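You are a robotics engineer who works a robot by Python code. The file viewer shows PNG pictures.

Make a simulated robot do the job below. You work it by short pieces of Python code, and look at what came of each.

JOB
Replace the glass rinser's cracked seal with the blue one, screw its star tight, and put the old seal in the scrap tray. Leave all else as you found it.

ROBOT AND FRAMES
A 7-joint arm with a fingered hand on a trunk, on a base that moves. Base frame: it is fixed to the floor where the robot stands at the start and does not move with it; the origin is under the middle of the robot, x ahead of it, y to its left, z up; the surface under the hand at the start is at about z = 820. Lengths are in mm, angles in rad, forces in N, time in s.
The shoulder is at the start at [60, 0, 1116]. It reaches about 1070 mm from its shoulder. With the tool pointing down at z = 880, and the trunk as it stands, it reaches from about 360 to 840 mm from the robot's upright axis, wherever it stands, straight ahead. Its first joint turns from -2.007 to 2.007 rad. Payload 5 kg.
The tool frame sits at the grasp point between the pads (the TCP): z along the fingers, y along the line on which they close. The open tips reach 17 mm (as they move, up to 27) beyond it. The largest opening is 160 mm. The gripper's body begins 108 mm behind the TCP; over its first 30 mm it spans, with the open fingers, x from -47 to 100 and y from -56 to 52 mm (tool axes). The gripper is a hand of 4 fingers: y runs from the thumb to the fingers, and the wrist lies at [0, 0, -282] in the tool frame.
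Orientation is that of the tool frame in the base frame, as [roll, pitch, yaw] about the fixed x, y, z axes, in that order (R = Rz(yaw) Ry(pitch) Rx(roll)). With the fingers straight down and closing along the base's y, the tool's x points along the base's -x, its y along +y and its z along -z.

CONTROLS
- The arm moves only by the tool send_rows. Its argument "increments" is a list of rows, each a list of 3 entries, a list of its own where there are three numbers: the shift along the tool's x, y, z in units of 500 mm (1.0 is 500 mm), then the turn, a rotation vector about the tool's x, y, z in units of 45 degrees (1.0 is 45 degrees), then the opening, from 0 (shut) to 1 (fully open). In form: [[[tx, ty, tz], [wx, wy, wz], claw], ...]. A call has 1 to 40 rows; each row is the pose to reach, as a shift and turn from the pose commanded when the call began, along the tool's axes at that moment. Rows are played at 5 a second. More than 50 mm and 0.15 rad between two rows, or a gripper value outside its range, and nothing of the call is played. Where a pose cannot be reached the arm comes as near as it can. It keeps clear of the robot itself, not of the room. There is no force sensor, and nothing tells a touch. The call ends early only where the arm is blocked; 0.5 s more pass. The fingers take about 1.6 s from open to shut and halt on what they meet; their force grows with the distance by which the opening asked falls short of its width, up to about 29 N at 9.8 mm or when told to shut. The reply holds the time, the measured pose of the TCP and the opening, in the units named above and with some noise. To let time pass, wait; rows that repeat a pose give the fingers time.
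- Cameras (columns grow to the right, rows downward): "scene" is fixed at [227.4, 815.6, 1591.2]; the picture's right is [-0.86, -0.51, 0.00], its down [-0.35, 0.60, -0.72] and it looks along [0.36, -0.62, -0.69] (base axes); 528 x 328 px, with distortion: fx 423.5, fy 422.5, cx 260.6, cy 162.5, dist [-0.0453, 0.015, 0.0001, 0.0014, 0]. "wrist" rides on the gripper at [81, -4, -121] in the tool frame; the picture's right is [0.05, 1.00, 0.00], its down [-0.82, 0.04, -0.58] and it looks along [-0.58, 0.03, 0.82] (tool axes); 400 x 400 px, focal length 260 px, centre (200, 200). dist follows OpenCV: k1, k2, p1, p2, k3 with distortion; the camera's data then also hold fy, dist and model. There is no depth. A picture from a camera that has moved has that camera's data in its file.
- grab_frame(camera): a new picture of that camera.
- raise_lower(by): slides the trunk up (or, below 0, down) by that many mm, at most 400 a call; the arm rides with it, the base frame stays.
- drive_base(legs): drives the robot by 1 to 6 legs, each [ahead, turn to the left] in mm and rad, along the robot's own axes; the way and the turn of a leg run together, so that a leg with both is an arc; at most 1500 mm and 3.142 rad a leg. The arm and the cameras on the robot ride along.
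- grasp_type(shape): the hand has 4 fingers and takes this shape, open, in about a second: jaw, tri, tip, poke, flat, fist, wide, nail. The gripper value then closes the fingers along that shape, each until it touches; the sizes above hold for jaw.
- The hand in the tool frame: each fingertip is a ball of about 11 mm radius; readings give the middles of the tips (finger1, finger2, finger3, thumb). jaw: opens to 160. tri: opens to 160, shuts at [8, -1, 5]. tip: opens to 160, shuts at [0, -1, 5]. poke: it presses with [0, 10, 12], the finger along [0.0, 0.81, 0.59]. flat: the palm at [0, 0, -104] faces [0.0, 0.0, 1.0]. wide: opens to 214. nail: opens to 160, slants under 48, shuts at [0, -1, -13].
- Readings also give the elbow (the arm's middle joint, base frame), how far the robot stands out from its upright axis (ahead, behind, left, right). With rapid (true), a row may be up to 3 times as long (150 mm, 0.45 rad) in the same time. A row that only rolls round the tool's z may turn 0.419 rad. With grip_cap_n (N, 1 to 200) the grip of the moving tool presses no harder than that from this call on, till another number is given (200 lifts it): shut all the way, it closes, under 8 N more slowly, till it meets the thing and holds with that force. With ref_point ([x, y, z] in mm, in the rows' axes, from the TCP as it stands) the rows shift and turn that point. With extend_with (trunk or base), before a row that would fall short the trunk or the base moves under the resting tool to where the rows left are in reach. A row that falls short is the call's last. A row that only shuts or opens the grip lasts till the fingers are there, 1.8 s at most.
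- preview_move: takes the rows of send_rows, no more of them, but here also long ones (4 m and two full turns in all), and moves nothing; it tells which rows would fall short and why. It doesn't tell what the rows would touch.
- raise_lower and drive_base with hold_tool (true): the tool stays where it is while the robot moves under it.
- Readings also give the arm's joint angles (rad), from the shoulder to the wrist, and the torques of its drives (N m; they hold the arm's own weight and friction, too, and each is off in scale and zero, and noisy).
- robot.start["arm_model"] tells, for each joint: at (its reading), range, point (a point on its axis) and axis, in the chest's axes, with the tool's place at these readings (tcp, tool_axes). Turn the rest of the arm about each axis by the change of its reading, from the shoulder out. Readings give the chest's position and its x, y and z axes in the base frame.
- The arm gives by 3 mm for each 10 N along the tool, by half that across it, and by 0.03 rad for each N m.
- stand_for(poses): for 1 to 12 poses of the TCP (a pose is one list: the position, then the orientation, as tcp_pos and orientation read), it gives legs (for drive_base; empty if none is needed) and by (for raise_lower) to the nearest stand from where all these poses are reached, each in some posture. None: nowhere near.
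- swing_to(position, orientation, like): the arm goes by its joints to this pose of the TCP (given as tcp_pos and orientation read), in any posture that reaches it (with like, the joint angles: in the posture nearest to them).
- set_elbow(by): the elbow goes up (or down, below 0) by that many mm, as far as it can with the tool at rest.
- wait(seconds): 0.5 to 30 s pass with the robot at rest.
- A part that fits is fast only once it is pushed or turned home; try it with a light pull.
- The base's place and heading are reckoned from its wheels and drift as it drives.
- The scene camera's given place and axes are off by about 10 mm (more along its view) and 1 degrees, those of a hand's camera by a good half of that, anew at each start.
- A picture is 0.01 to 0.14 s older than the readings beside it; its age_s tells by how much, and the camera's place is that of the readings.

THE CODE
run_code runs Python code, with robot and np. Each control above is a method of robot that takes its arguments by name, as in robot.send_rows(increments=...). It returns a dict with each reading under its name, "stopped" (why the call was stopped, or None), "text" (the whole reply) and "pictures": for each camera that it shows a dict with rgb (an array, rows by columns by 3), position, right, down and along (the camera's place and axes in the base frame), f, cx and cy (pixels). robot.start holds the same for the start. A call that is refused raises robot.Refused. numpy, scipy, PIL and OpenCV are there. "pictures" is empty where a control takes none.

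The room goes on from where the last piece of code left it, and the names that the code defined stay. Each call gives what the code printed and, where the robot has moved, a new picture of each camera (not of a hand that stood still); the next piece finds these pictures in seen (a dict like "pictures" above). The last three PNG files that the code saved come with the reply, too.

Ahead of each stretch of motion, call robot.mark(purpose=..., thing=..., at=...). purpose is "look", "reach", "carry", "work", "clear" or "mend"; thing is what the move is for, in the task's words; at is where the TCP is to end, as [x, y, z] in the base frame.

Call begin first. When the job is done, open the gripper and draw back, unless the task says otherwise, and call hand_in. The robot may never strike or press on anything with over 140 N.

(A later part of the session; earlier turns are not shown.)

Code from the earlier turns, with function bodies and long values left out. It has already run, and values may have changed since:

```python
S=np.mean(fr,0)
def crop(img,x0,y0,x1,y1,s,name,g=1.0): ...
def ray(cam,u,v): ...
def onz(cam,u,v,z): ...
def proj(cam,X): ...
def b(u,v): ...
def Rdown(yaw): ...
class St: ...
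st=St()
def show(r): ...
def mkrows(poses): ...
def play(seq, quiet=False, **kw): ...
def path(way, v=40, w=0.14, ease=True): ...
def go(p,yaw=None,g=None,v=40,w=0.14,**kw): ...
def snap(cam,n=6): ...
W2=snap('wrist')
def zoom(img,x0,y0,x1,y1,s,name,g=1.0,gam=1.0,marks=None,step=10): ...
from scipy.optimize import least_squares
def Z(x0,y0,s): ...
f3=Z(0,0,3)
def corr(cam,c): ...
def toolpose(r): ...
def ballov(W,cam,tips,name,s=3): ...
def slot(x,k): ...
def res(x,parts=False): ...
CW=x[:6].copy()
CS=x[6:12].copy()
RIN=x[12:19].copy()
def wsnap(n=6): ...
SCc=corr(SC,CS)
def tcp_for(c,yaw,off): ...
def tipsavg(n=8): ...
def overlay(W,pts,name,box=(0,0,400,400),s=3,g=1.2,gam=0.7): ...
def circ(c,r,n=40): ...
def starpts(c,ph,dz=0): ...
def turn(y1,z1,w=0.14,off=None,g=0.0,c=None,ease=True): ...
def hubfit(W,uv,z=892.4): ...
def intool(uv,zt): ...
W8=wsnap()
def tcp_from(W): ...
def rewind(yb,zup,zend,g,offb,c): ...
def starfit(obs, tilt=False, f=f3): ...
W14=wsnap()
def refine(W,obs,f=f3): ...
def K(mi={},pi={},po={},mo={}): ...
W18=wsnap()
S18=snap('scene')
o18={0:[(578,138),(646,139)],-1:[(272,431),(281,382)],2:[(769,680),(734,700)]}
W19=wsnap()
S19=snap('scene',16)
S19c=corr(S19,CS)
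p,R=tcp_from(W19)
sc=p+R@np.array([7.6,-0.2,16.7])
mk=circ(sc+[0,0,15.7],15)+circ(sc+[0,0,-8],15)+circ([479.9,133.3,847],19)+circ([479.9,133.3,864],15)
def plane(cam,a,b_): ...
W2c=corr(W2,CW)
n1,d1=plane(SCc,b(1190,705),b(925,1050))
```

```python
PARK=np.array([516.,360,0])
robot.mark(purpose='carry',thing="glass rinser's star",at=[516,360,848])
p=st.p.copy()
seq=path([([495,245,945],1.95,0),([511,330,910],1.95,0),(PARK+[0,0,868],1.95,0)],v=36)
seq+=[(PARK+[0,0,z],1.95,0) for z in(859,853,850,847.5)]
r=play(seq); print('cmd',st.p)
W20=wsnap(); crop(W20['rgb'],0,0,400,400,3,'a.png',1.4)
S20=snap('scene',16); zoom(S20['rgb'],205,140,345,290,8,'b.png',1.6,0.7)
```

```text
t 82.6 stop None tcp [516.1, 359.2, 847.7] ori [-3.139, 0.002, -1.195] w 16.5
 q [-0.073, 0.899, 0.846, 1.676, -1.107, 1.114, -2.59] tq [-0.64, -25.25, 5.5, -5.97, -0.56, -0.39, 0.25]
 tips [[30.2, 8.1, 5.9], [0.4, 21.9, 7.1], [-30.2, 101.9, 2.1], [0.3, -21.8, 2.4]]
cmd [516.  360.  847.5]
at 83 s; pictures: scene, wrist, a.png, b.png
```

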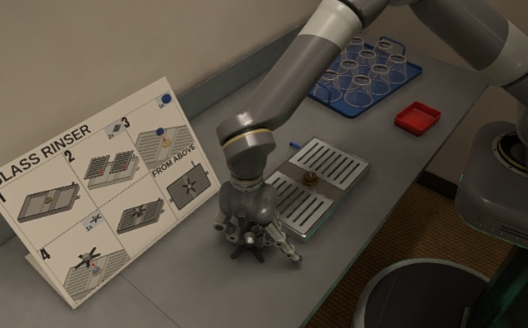

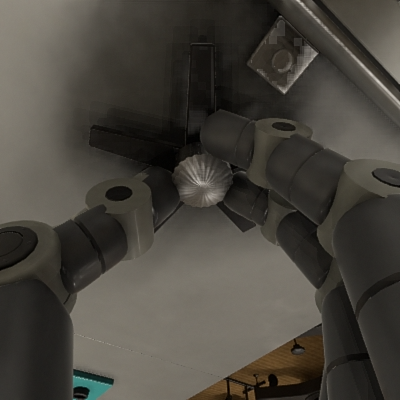

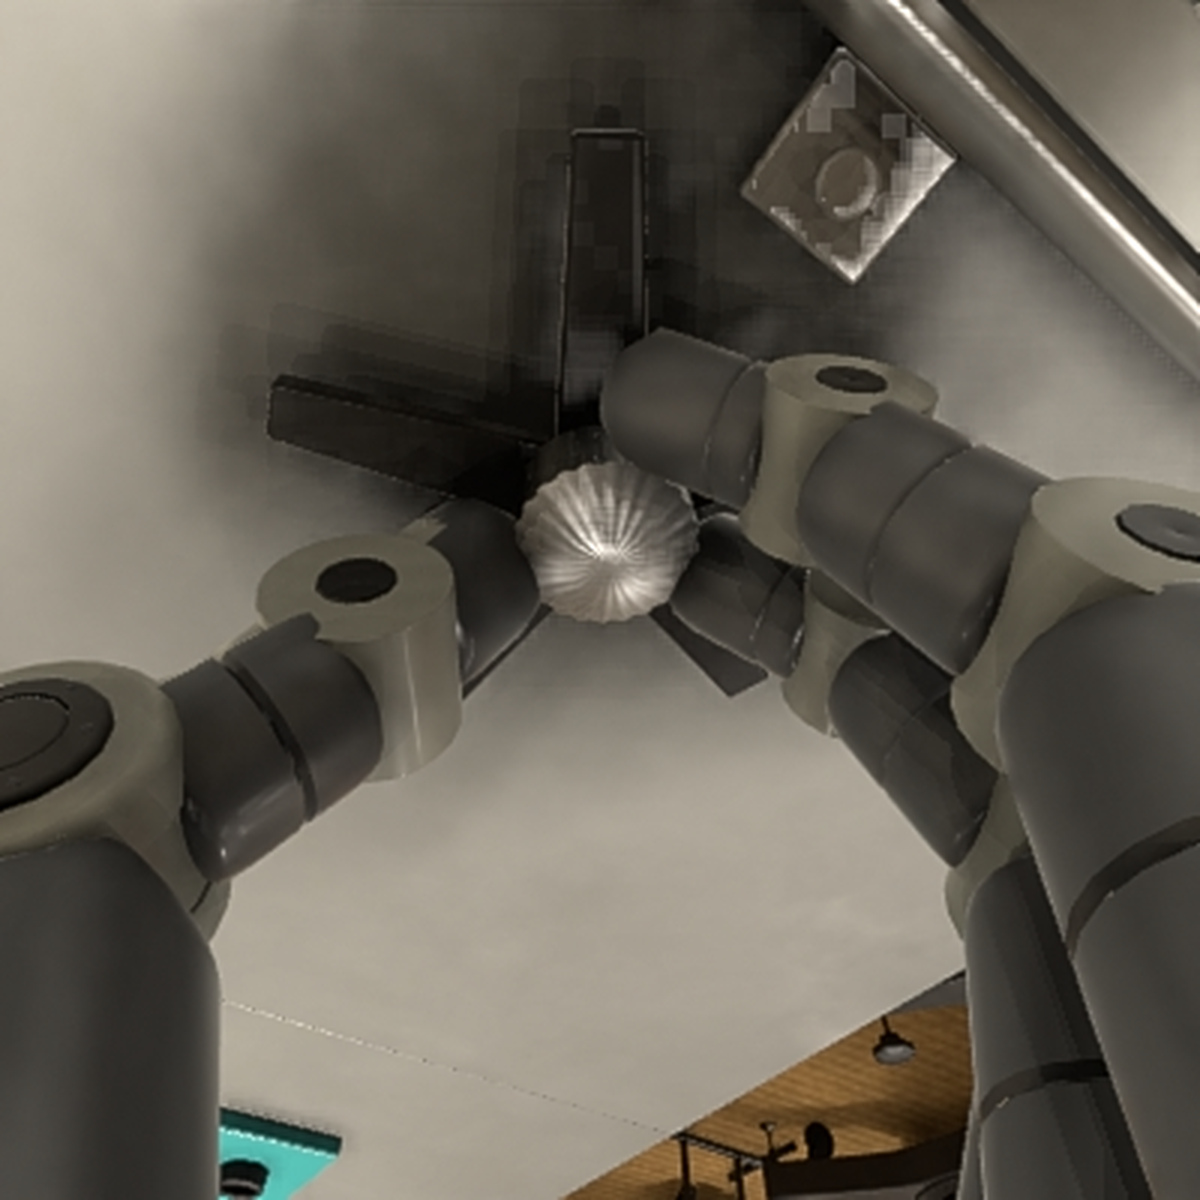

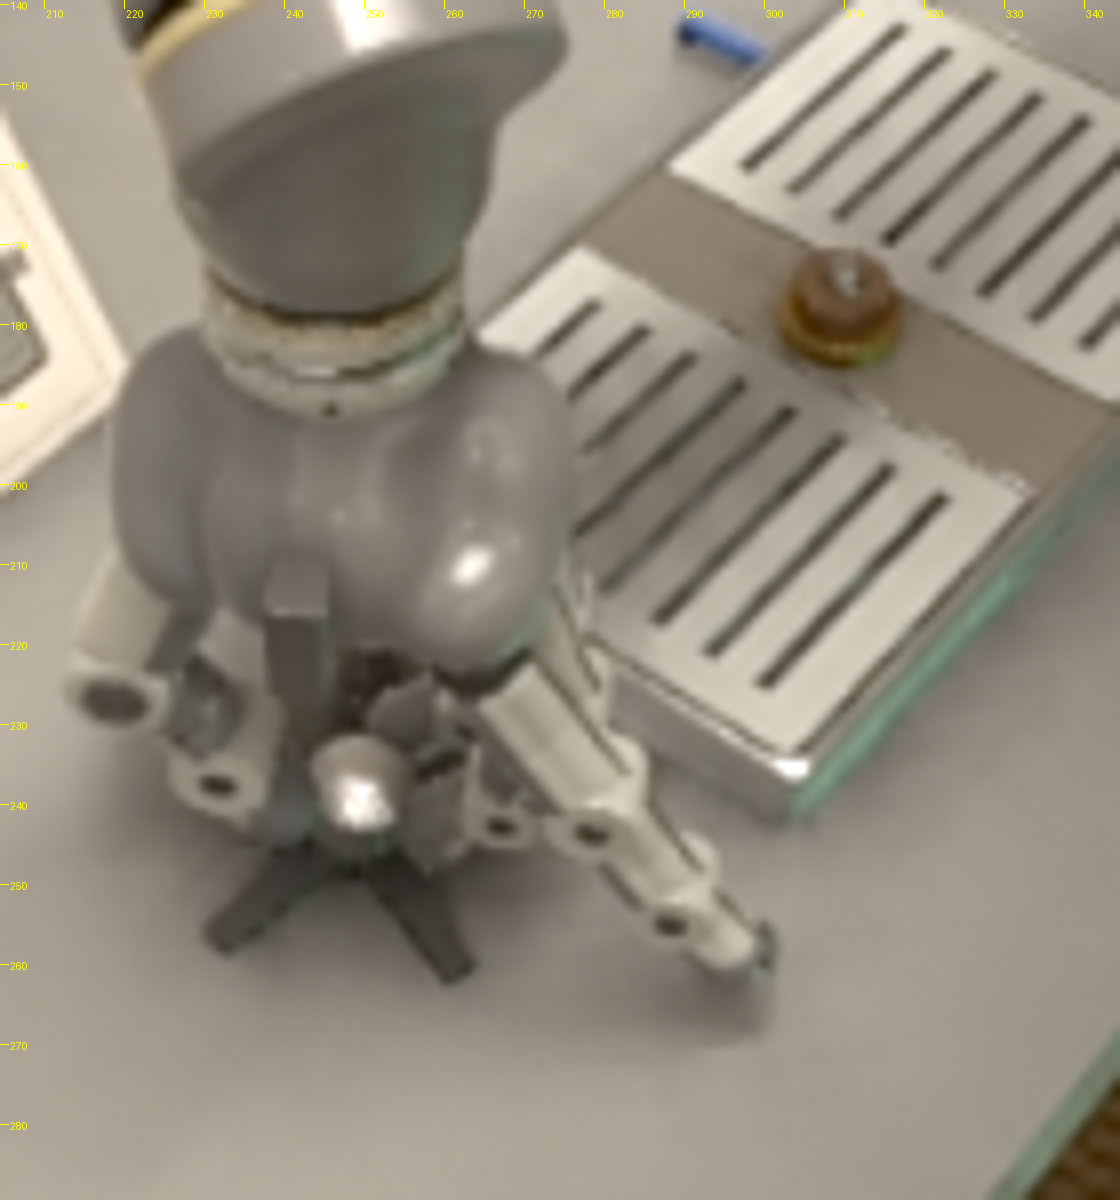

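```python
def tri2(*rays):
    A=np.zeros((3,3));B=np.zeros(3)
    for o,r in rays: M=np.eye(3)-np.outer(r,r);A+=M;B+=M@o
    X=np.linalg.solve(A,B); return X,[np.linalg.norm(np.cross(X-o,r)).round(2) for o,r in rays]
print('tab screw',tri2(ray(SCc,*b(338,828)),ray(W20,*f3(847,183))))
o20={0:[(573,133),(643,134)],-1:[(267,434),(274,386)],2:[(767,677),(731,697)]}
print(starfit(o20,True))
r=play([(PARK+[0,0,844.5],1.95,0)]); print('cmd',st.p)
W21=wsnap(); crop(W21['rgb'],0,0,400,400,3,'a.png',1.6)
```

```text
tab screw (array([506.601, 294.468, 823.871]), [np.float64(0.55), np.float64(0.55)])
(array([ 8.079, -0.509, 16.187, -0.032,  0.06 ,  0.005]), np.float64(0.4157147937249774))
t 83.2 stop None tcp [516.2, 359.1, 847.4] ori [-3.141, 0.0, -1.195] w 16.6
 q [-0.075, 0.901, 0.845, 1.672, -1.107, 1.115, -2.592] tq [-1.29, -21.06, 4.45, -5.46, -0.56, -0.58, 0.18]
 tips [[30.2, 8.1, 5.9], [0.4, 21.9, 7.1], [-30.2, 101.9, 2.1], [0.3, -21.8, 2.4]]
cmd [516.  360.  844.5]
at 83 s; pictures: scene, wrist, a.png
```

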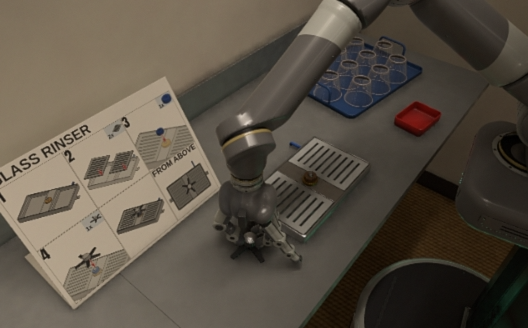

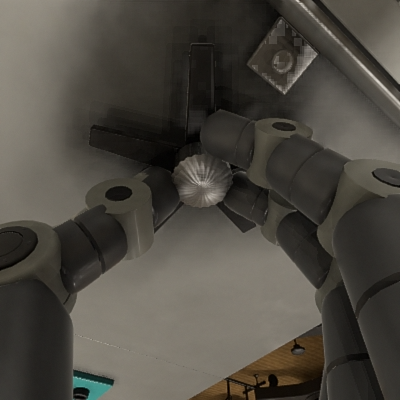

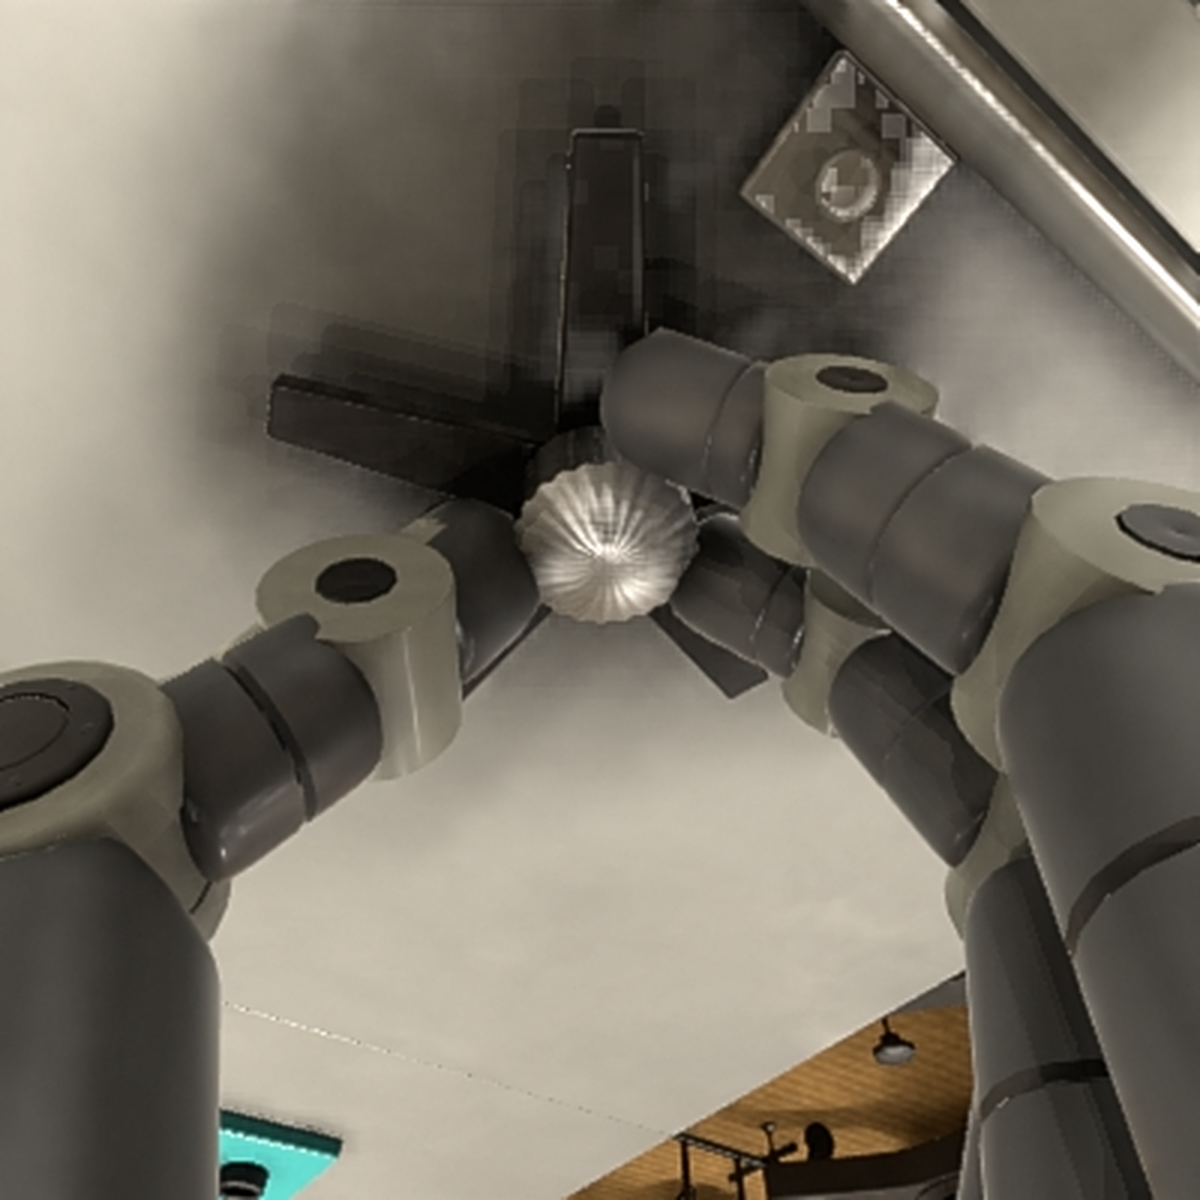

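```python
robot.mark(purpose='clear',thing="glass rinser's star",at=[516,360,890])
r=play([(PARK+[0,0,848],1.95,0.235)])
W22=wsnap()
seq=[(PARK+[0,0,z],1.95,0.235) for z in(855,870)]
r=play(seq+[(PARK+[-1,-6,890],1.95,0.3)],quiet=True)
W23=wsnap(); crop(W23['rgb'],0,0,400,400,3,'a.png',1.6)
robot.mark(purpose='reach',thing='old seal',at=[480,133,915])
r=play(path([([505,300,922],1.85,0.55),([480,140,922],1.5,1.0)],v=40))
r=robot.grasp_type(shape='nail'); show(r); st.g=1.0
W24=wsnap(10); zoom(W24['rgb'],150,80,250,180,12,'b.png',1.3,0.7)
S24=snap('scene',16)
```

```text
t 83.9 stop None tcp [516.5, 360.1, 846.4] ori [-3.141, 0.0, -1.195] w 21.1
 q [-0.075, 0.901, 0.845, 1.674, -1.108, 1.114, -2.59] tq [-1.2, -25.51, 7.08, -6.04, -0.23, -0.35, 0.34]
 tips [[30.1, 11.1, 6.4], [-0.4, 24.3, 6.9], [-29.9, 103.0, 1.5], [-0.4, -25.2, 2.8]]
t 87.3 stop None tcp [480.2, 140.3, 921.2] ori [3.138, 0.003, -1.639] w 140.8
 q [0.527, 0.499, 0.995, 2.114, -0.831, 0.967, -2.51] tq [-2.07, -15.15, 3.97, -7.36, -0.36, -0.26, 0.3]
 tips [[30.0, 83.9, 7.3], [-0.4, 84.4, 7.9], [-29.8, 123.2, -14.4], [-0.3, -87.0, 5.3]]
t 88.4 stop None tcp [480.3, 140.3, 921.1] ori [3.138, 0.0, -1.64] w 159.4
 q [0.525, 0.501, 0.995, 2.112, -0.833, 0.969, -2.51] tq [-1.62, -16.01, 4.44, -7.77, -0.24, -0.24, 0.27]
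 tips [[29.9, 121.5, -12.8], [-0.5, 89.8, 6.3], [-29.8, 123.2, -14.4], [-0.4, -92.7, 4.3]]
at 88 s; pictures: scene, wrist, a.png, b.png
```

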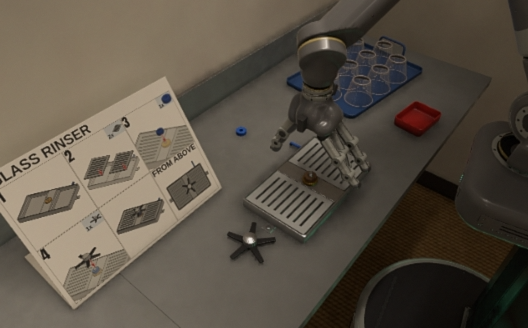

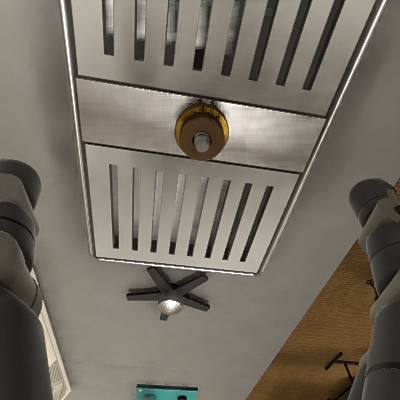

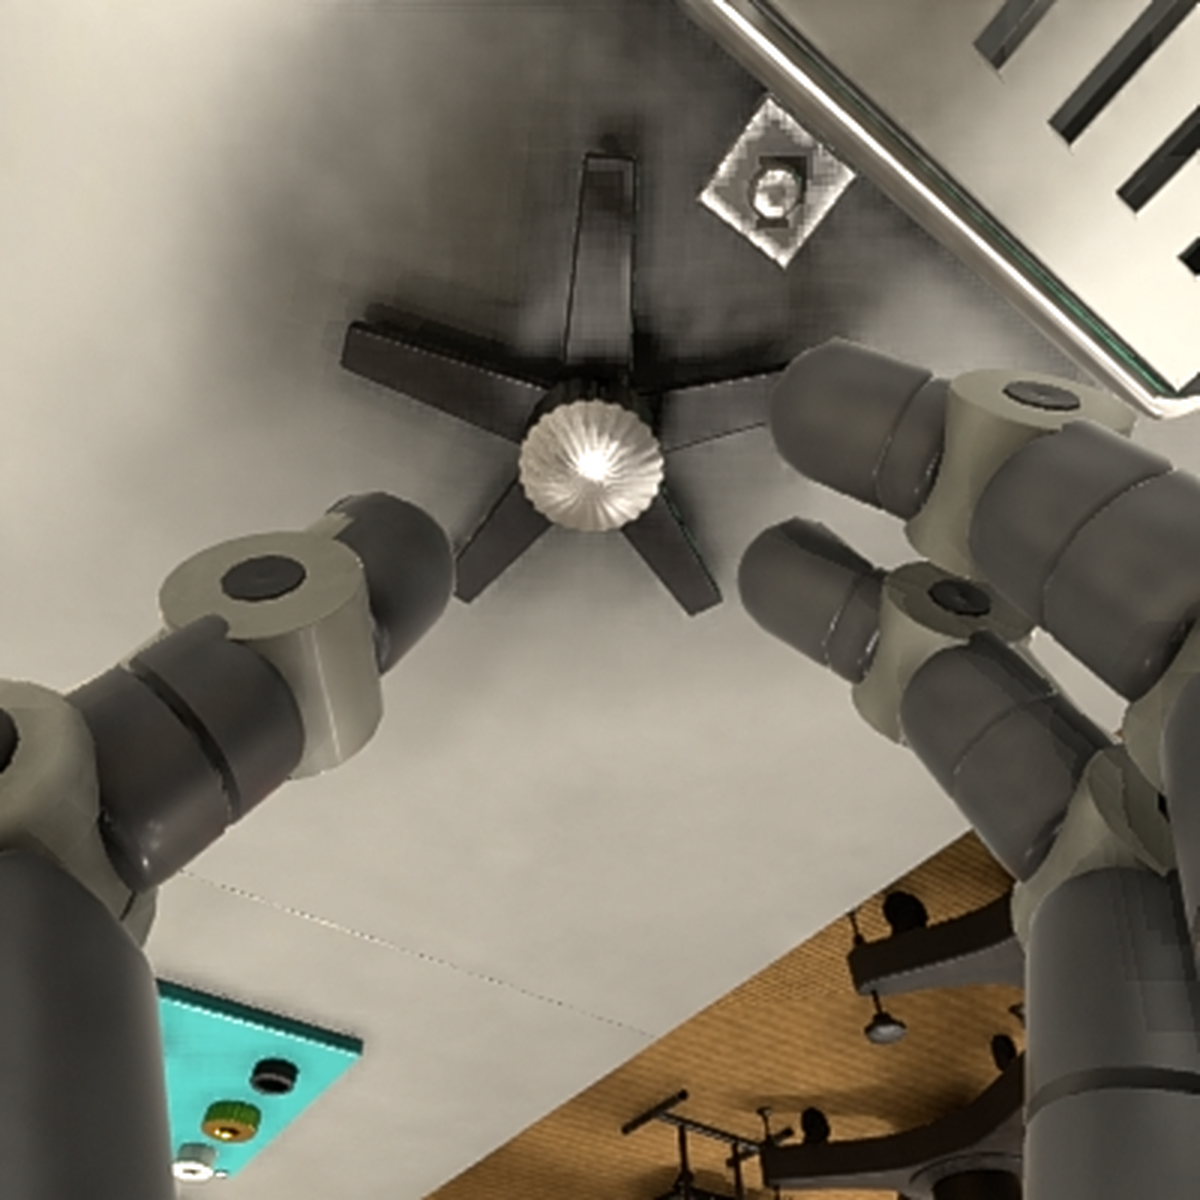

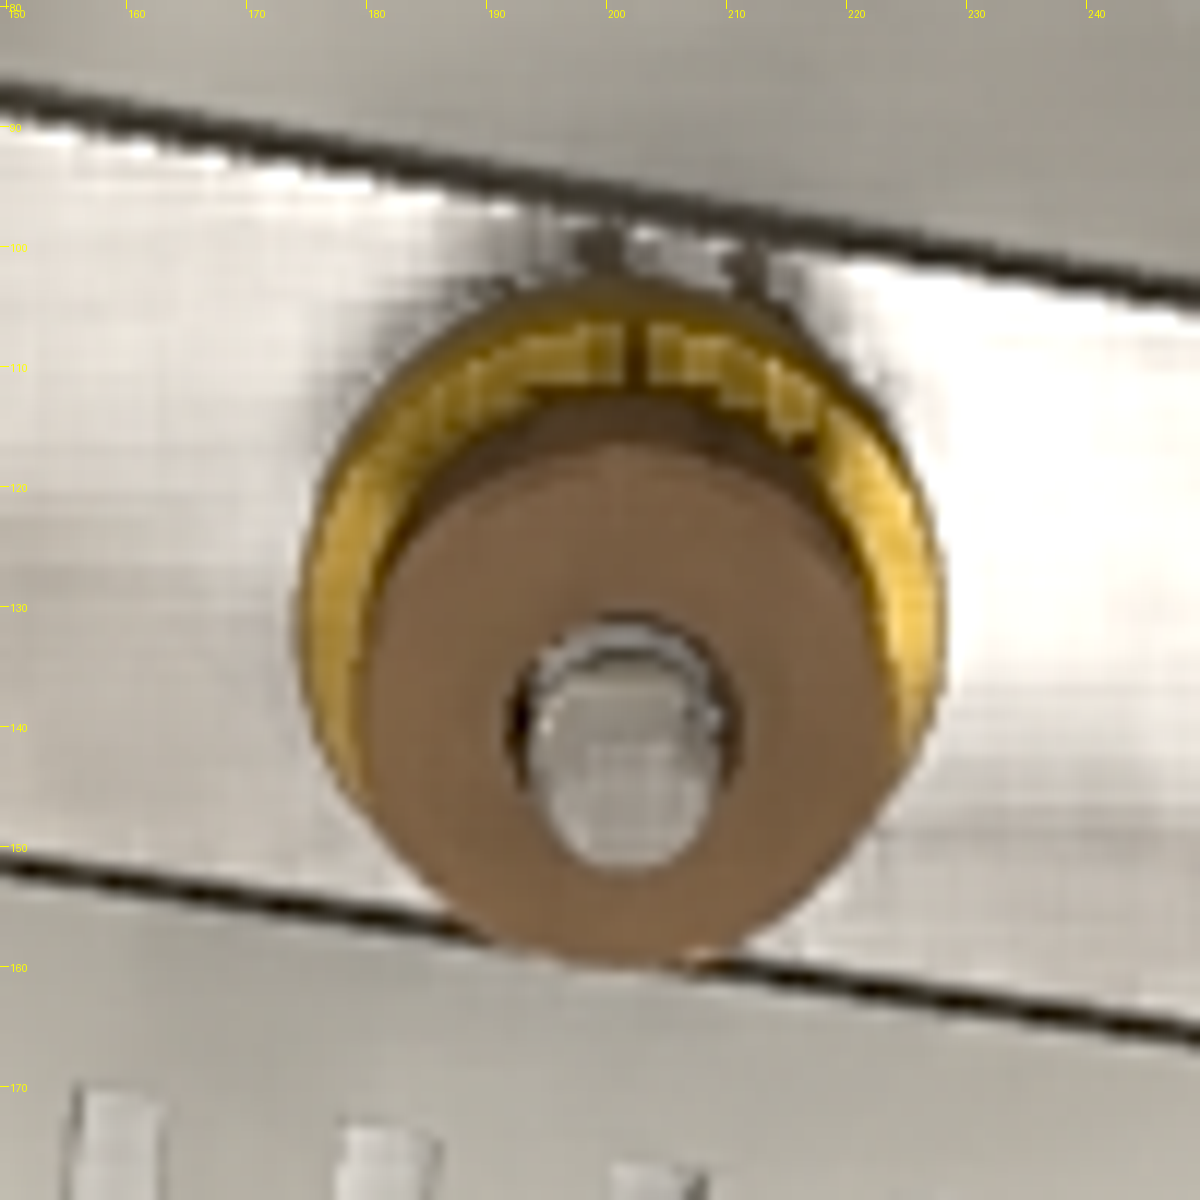

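```python
crop(W24['rgb'],0,0,400,400,3,'a.png',1.4)
def autoslots(W,keys=None):
    # refine slot-end places by eye is replaced by overlay check
    return {k:proj(W,slot(RIN,k))[0] for k in [(s,i,e) for s in 'pm' for i in range(1,9) for e in 'io']}
overlay(W24,[slot(RIN,k) for k in [(s,i,e) for s in 'pm' for i in range(1,9) for e in 'io']],'b.png',(60,30,340,290),5)
zoom(W23['rgb'],40,315,140,400,10,'c.png',1.3,0.7)
```

```text
at 88 s; pictures: a.png, b.png, c.png
```

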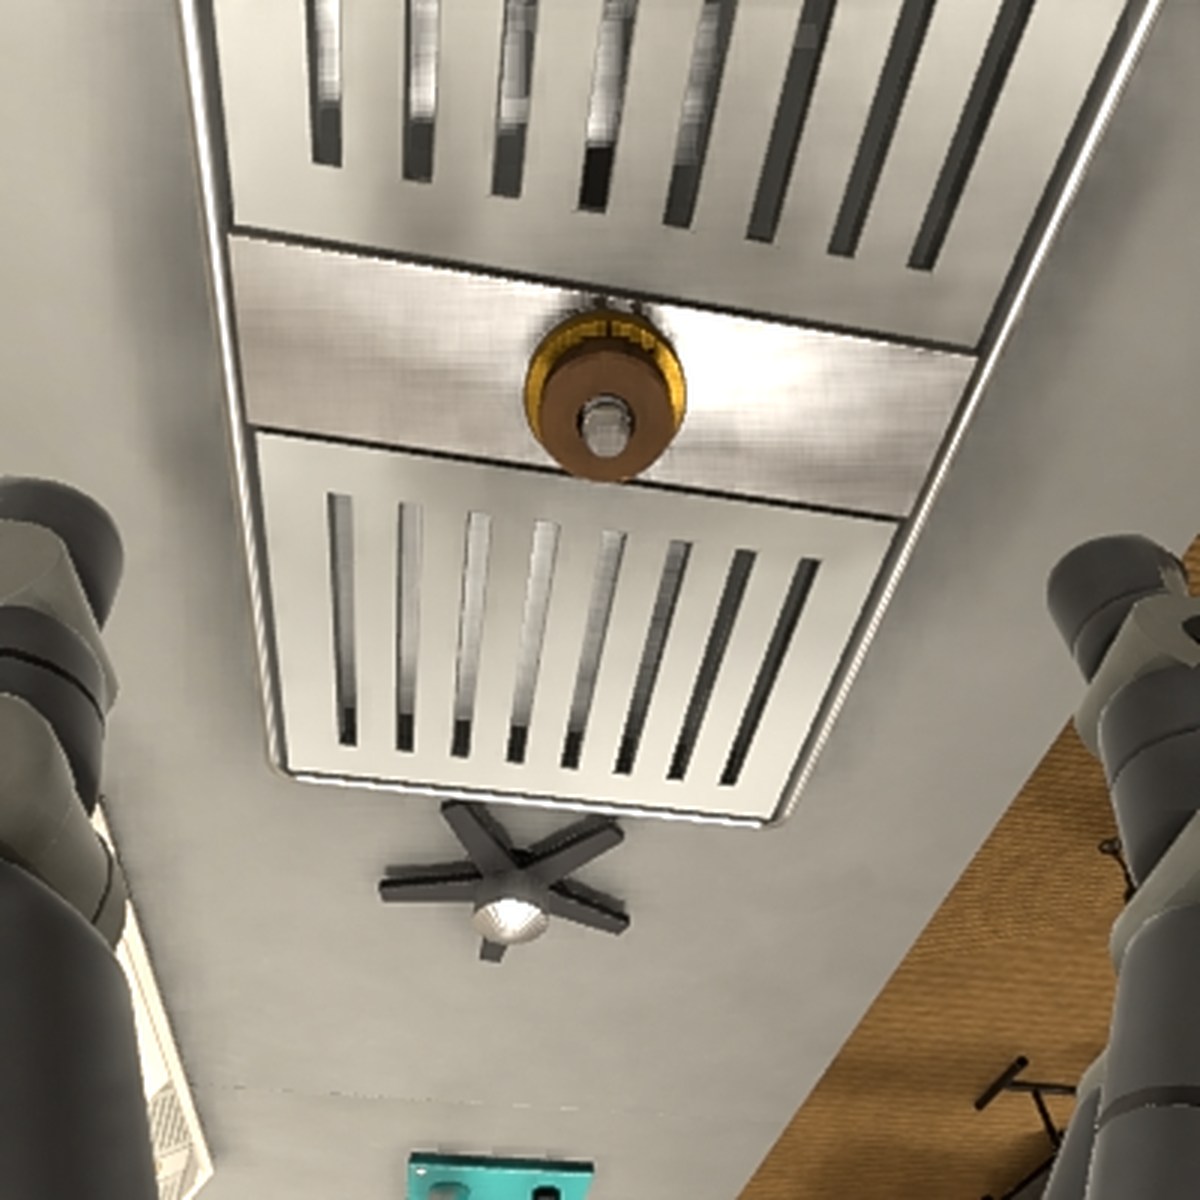

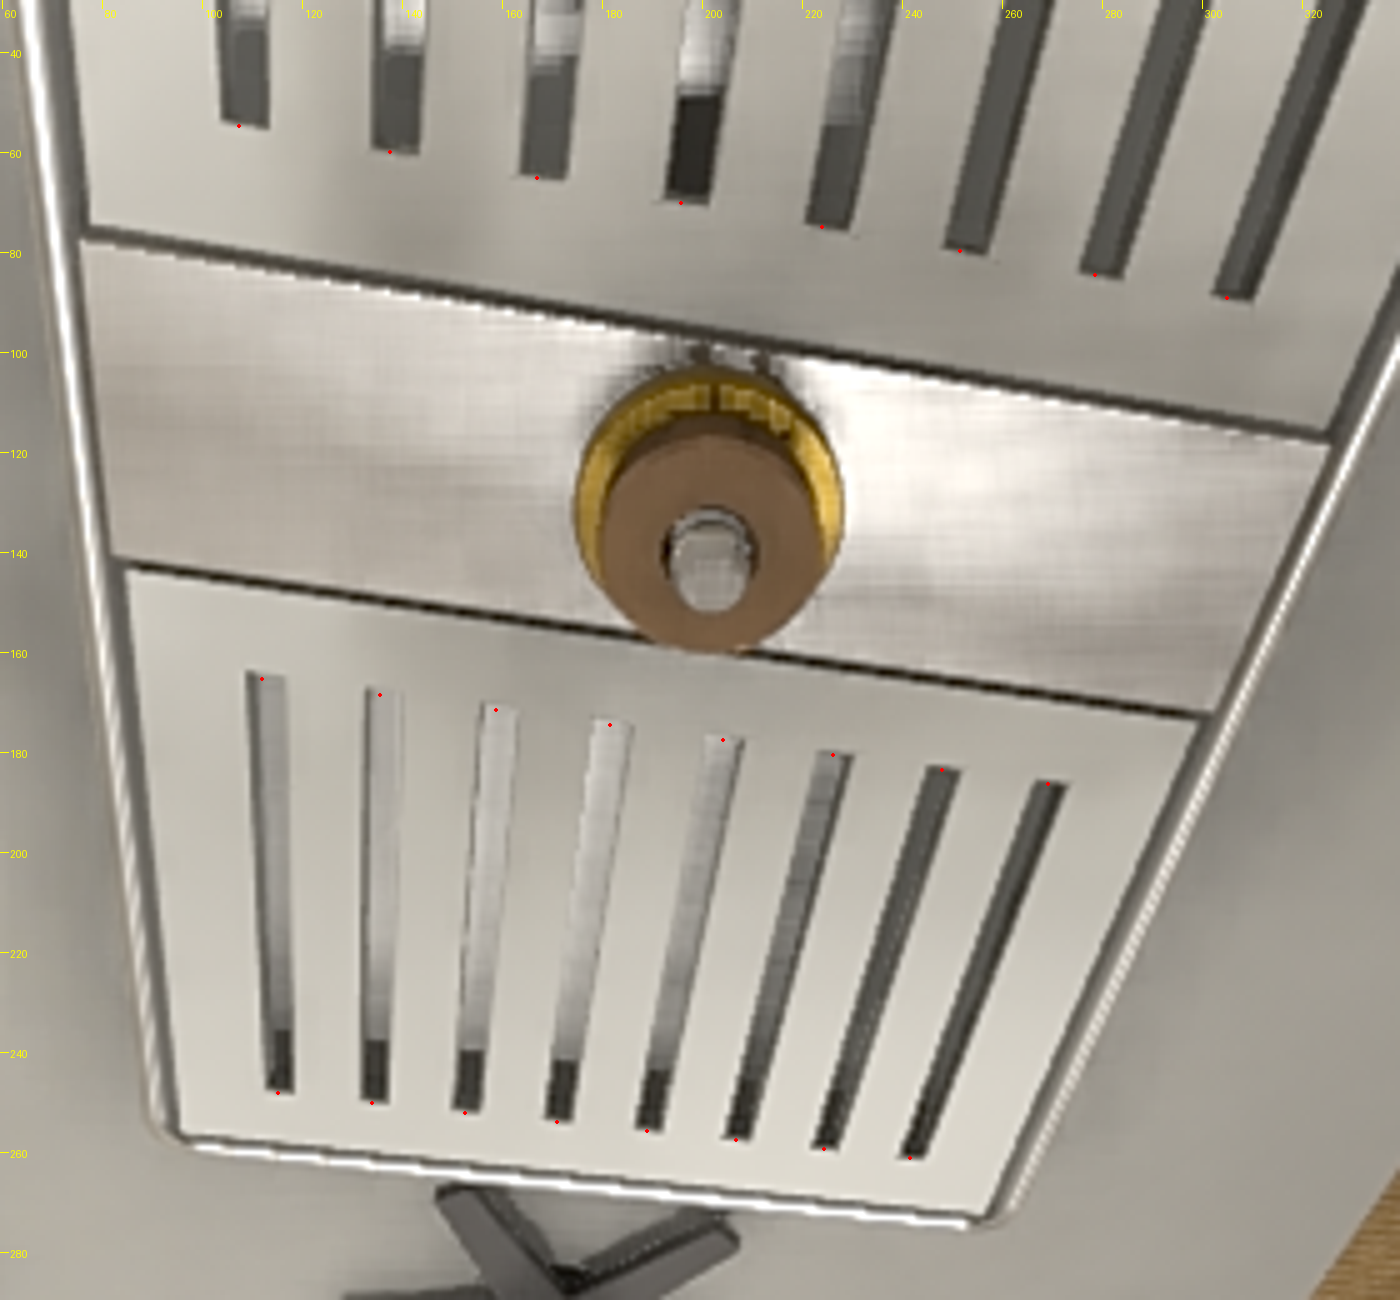

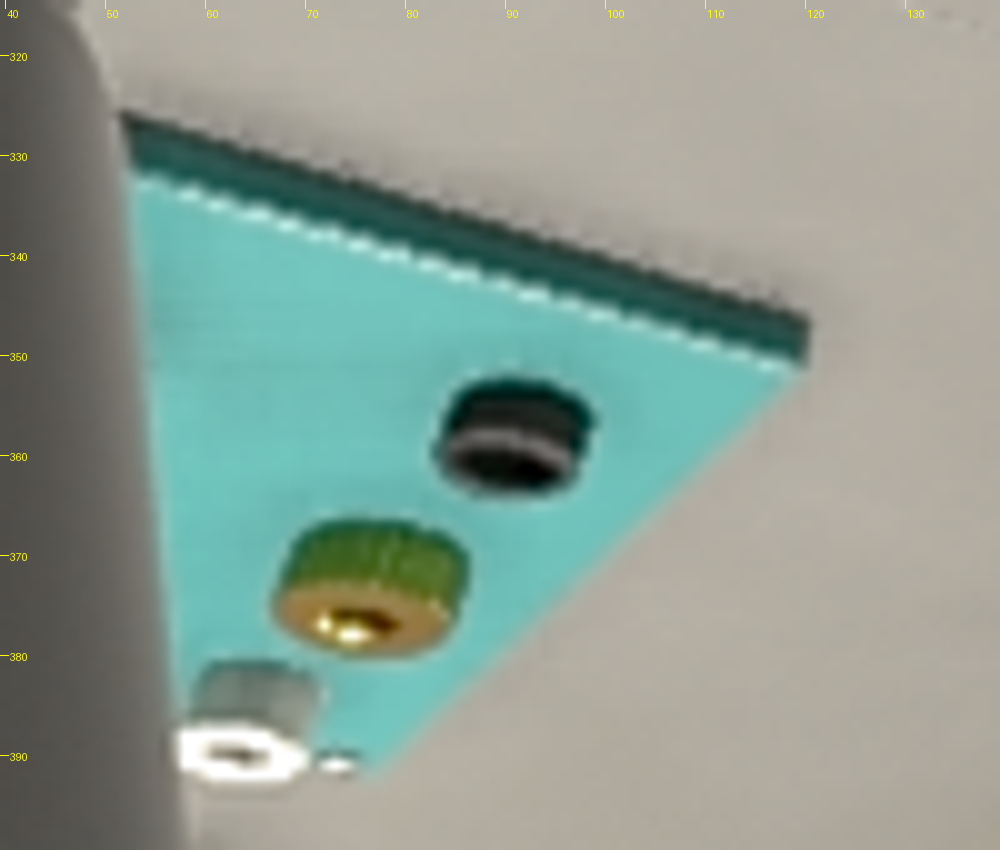

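```python
k24=K({8:(327,165),7:(417,180),6:(506,195),5:(592,210),4:(676,226),3:(759,240),2:(841,255),1:(919,269)},{8:(339,494),7:(410,503),6:(479,512),5:(547,522),4:(615,531),3:(681,541),2:(746,550),1:(811,559)},{8:(348,744),7:(404,750),6:(460,756),5:(515,761),4:(569,767),3:(622,773),2:(675,778),1:(727,784)})
W24r,c,e=refine(W24,k24); print(c,e)
zz=Z(150,80,12)
def circfit(W,pts,c0,fixc=True,z=None):
    def rs(x):
        zc=x[0] if z is None else z
        cc=np.array(c0[:2]) if fixc else x[2:4]
        return [np.linalg.norm(onz(W,*p,zc)[:2]-cc)-x[1] for p in pts]
    s=least_squares(rs,[c0[2],12]+([] if fixc else list(c0[:2]))); return s.x,np.std(s.fun)
c0=[479.9,133.3,860]
seal=[zz(*p) for p in[(630,442),(362,720),(900,720),(620,970),(450,520),(810,520),(430,885),(820,875)]]
print('seal top',circfit(W24r,seal,c0),circfit(W24r,seal,c0,False,864))
print('seal bottom',[circfit(W24r,[zz(*p) for p in[(630,388),(500,420),(760,425),(410,510),(850,520)]],c0)])
print('hole',circfit(W24r,[zz(*p) for p in[(625,612),(507,720),(743,725),(535,650),(715,655)]],c0,True,864))
print('stud top',circfit(W24r,[zz(*p) for p in[(622,873),(530,770),(715,775),(555,838),(690,840)]],c0))
print('brass top',circfit(W24r,[zz(*p) for p in[(620,315),(303,620),(942,630),(330,500),(920,510),(345,790),(895,790)]],c0))
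print('brass bottom',circfit(W24r,[zz(*p) for p in[(620,278),(450,335),(790,335)]],c0))
overlay(W24r,circ([479.9,133.3,864],15)+circ([479.9,133.3,854],15)+circ([479.9,133.3,872],4.5,20)+circ([479.9,133.3,854],19),'a.png',(160,90,240,170),14)
# blue seal
zb=Z(295,295,20)
print('blue hole',tri2(ray(SCc,*Z(225,115,25)(402,385)),ray(W14,*zb(528,512))))
```

```text
[ 0.439  0.073  0.486 -0.    -0.003  0.002] 0.23828656076829052
seal top (array([865.291,  14.631]), np.float64(0.30037048501761887)) (array([860.   ,  14.748, 479.781, 133.822]), np.float64(0.2928471825738183))
seal bottom [(array([853.751,  14.366]), np.float64(0.10328181279522333))]
hole (array([860.  ,   6.06]), np.float64(0.382727451165462))
stud top (array([873.875,   4.829]), np.float64(0.23821120629901213))
brass top (array([854.33 ,  18.328]), np.float64(0.10847508175866656))
brass bottom (array([840.715,  16.758]), np.float64(0.05467760303625778))
blue hole (array([740.458,  28.128, 828.166]), [np.float64(0.84), np.float64(0.84)])
at 88 s; pictures: a.png
```

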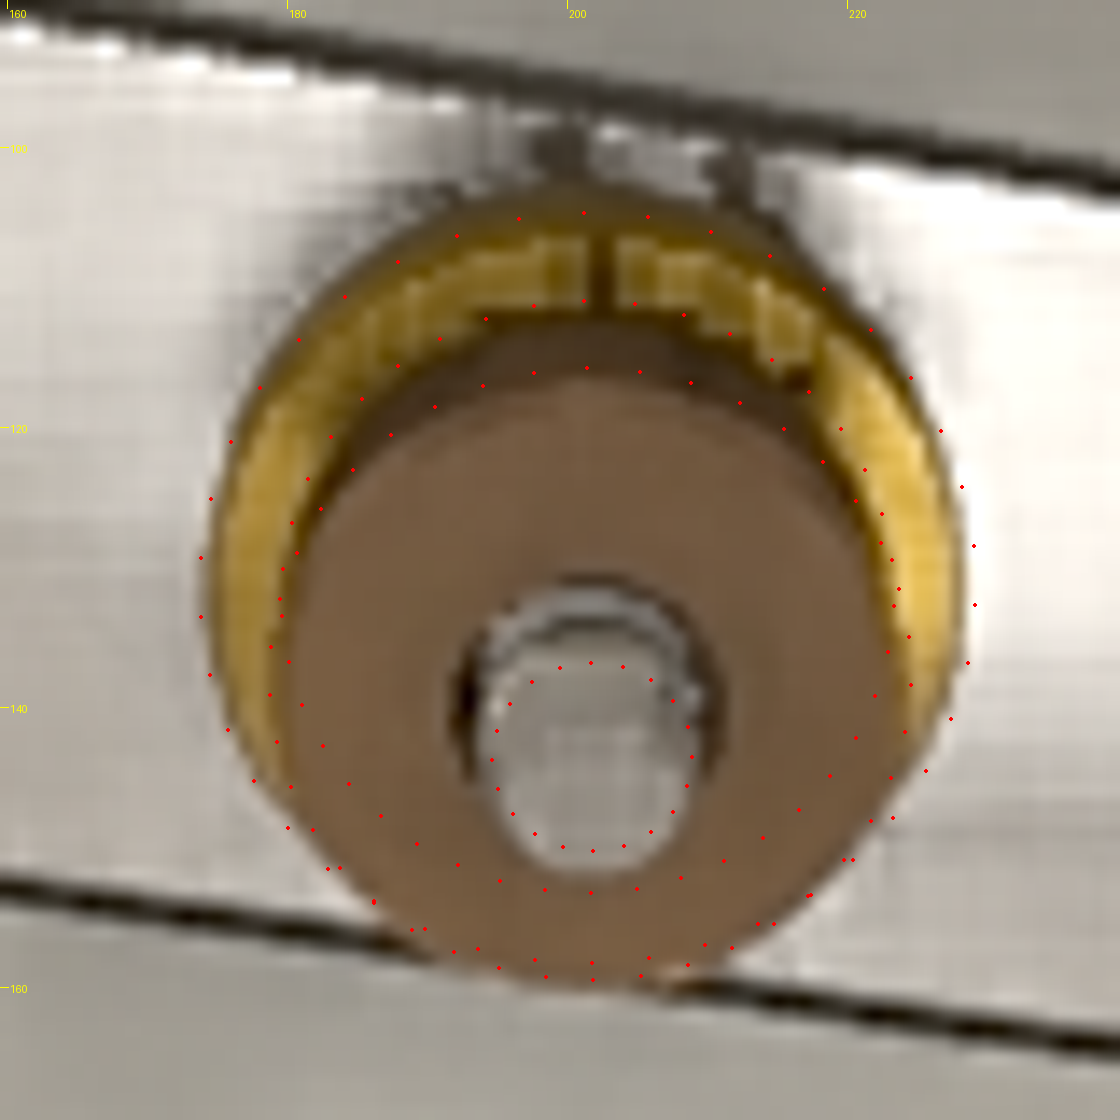

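```python
C=np.array([479.6,133.3,0]); ys=1.45
robot.mark(purpose='reach',thing='old seal',at=[480,133,865])
pa=st.p.copy(); pb=tcp_for(C+[0,0,890],ys,[0,-1,0])
n=7
r=play([(pa+(pb-pa)*(k+1)/n,1.5+(ys-1.5)*(k+1)/n,max(0.25,1-0.25*(k+1))) for k in range(n)])
W25=wsnap(); crop(W25['rgb'],0,0,400,400,3,'a.png',1.4)
S25=snap('scene',16); zoom(S25['rgb'],275,130,345,200,14,'b.png',1.6,0.7)
```

```text
t 90.2 stop None tcp [478.3, 132.9, 890.2] ori [3.141, 0.002, -1.688] w 60.3
 q [0.487, 0.541, 0.927, 2.143, -0.871, 0.885, -2.398] tq [-2.05, -16.44, 3.83, -6.37, -0.4, -0.39, 0.29]
 tips [[29.4, 124.6, -15.4], [0.1, 32.0, -11.5], [-29.8, 123.2, -14.4], [0.7, -50.6, 3.6]]
at 91 s; pictures: scene, wrist, a.png, b.png
```

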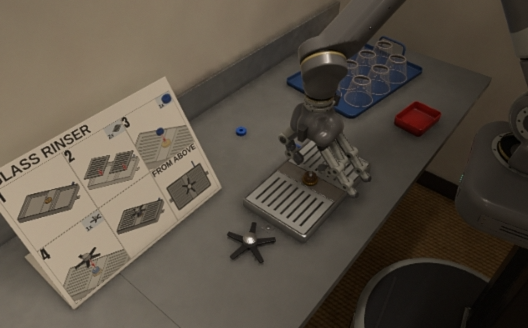

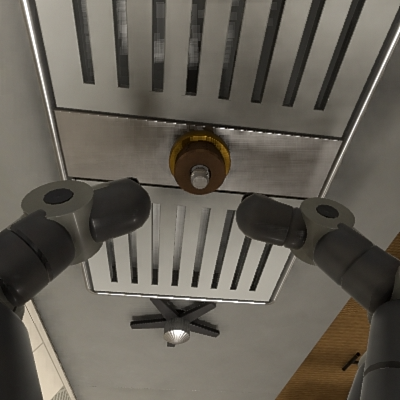

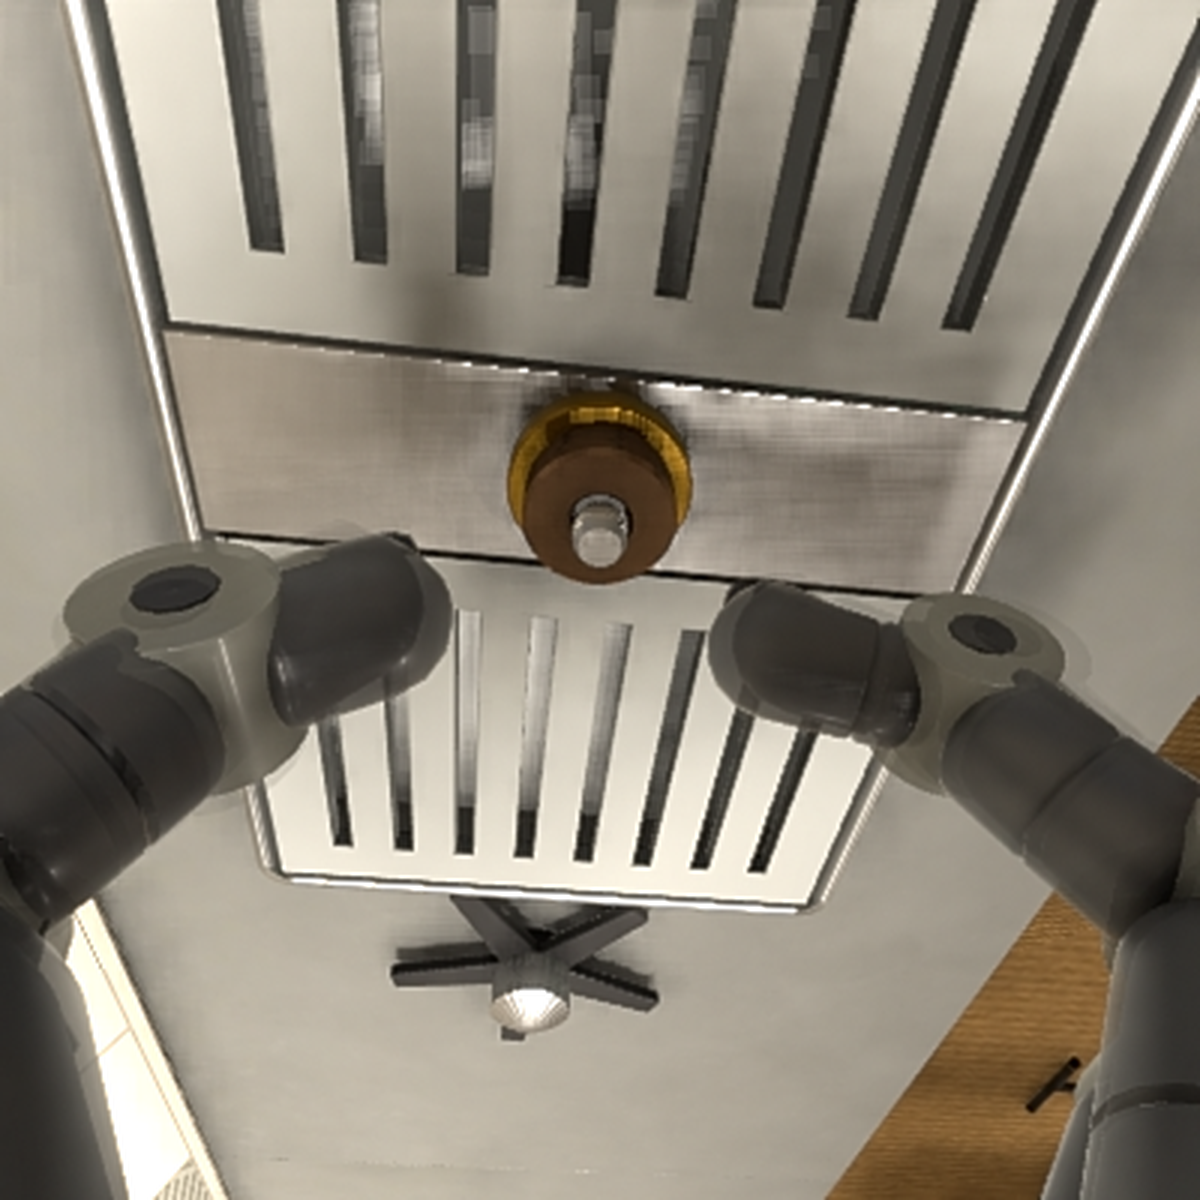

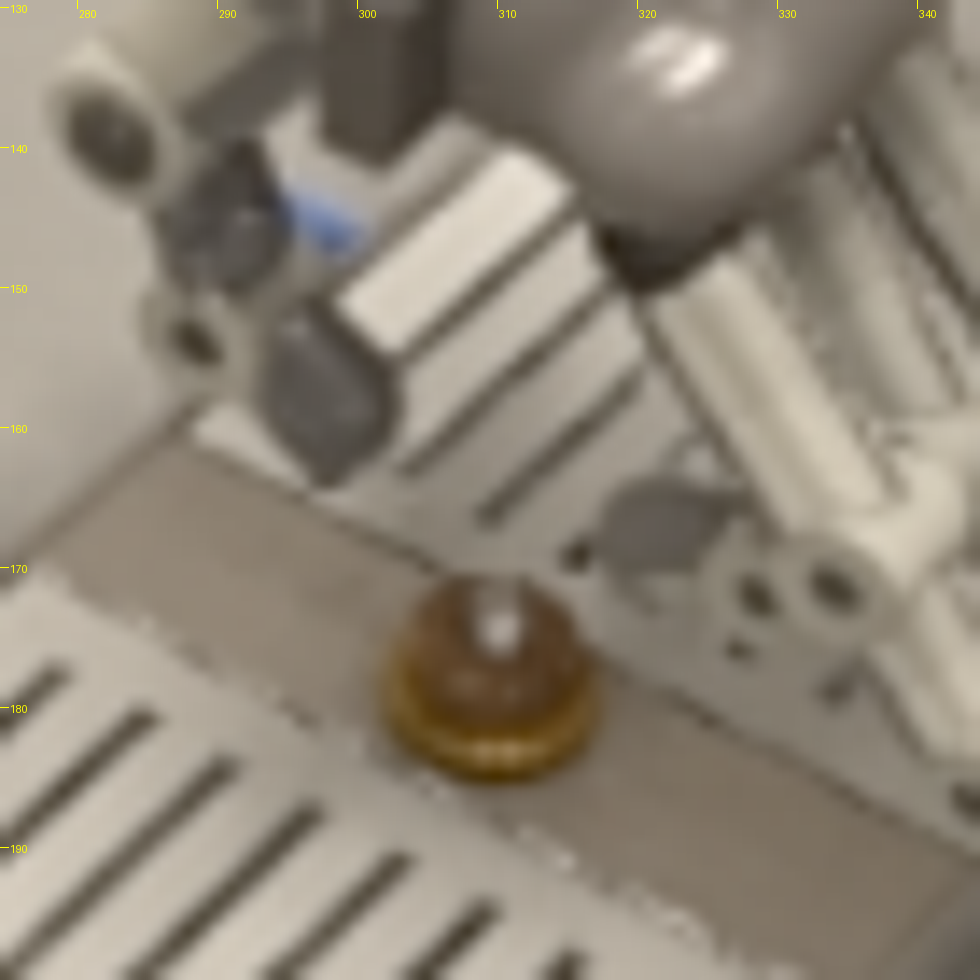

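```python
p=st.p.copy()
r=play([(np.r_[p[:2],z],ys,0.25) for z in(882,870,860,853,849,847.5)]); print('cmd',st.p)
W26=wsnap(); crop(W26['rgb'],100,100,300,300,6,'a.png',1.5)
S26=snap('scene',16); zoom(S26['rgb'],275,140,345,210,14,'b.png',1.6,0.7)
```

```text
t 92.4 stop None tcp [478.3, 133.0, 847.8] ori [3.141, 0.002, -1.69] w 39.4
 q [0.41, 0.62, 0.831, 2.154, -0.949, 0.794, -2.292] tq [-2.24, -18.02, 4.44, -5.84, -0.33, -0.38, 0.35]
 tips [[30.2, 122.0, -13.6], [0.1, 30.2, -11.7], [-29.9, 121.9, -13.3], [-0.5, -33.2, -13.4]]
cmd [478.607 133.421 847.5  ]
at 92 s; pictures: scene, wrist, a.png, b.png
```

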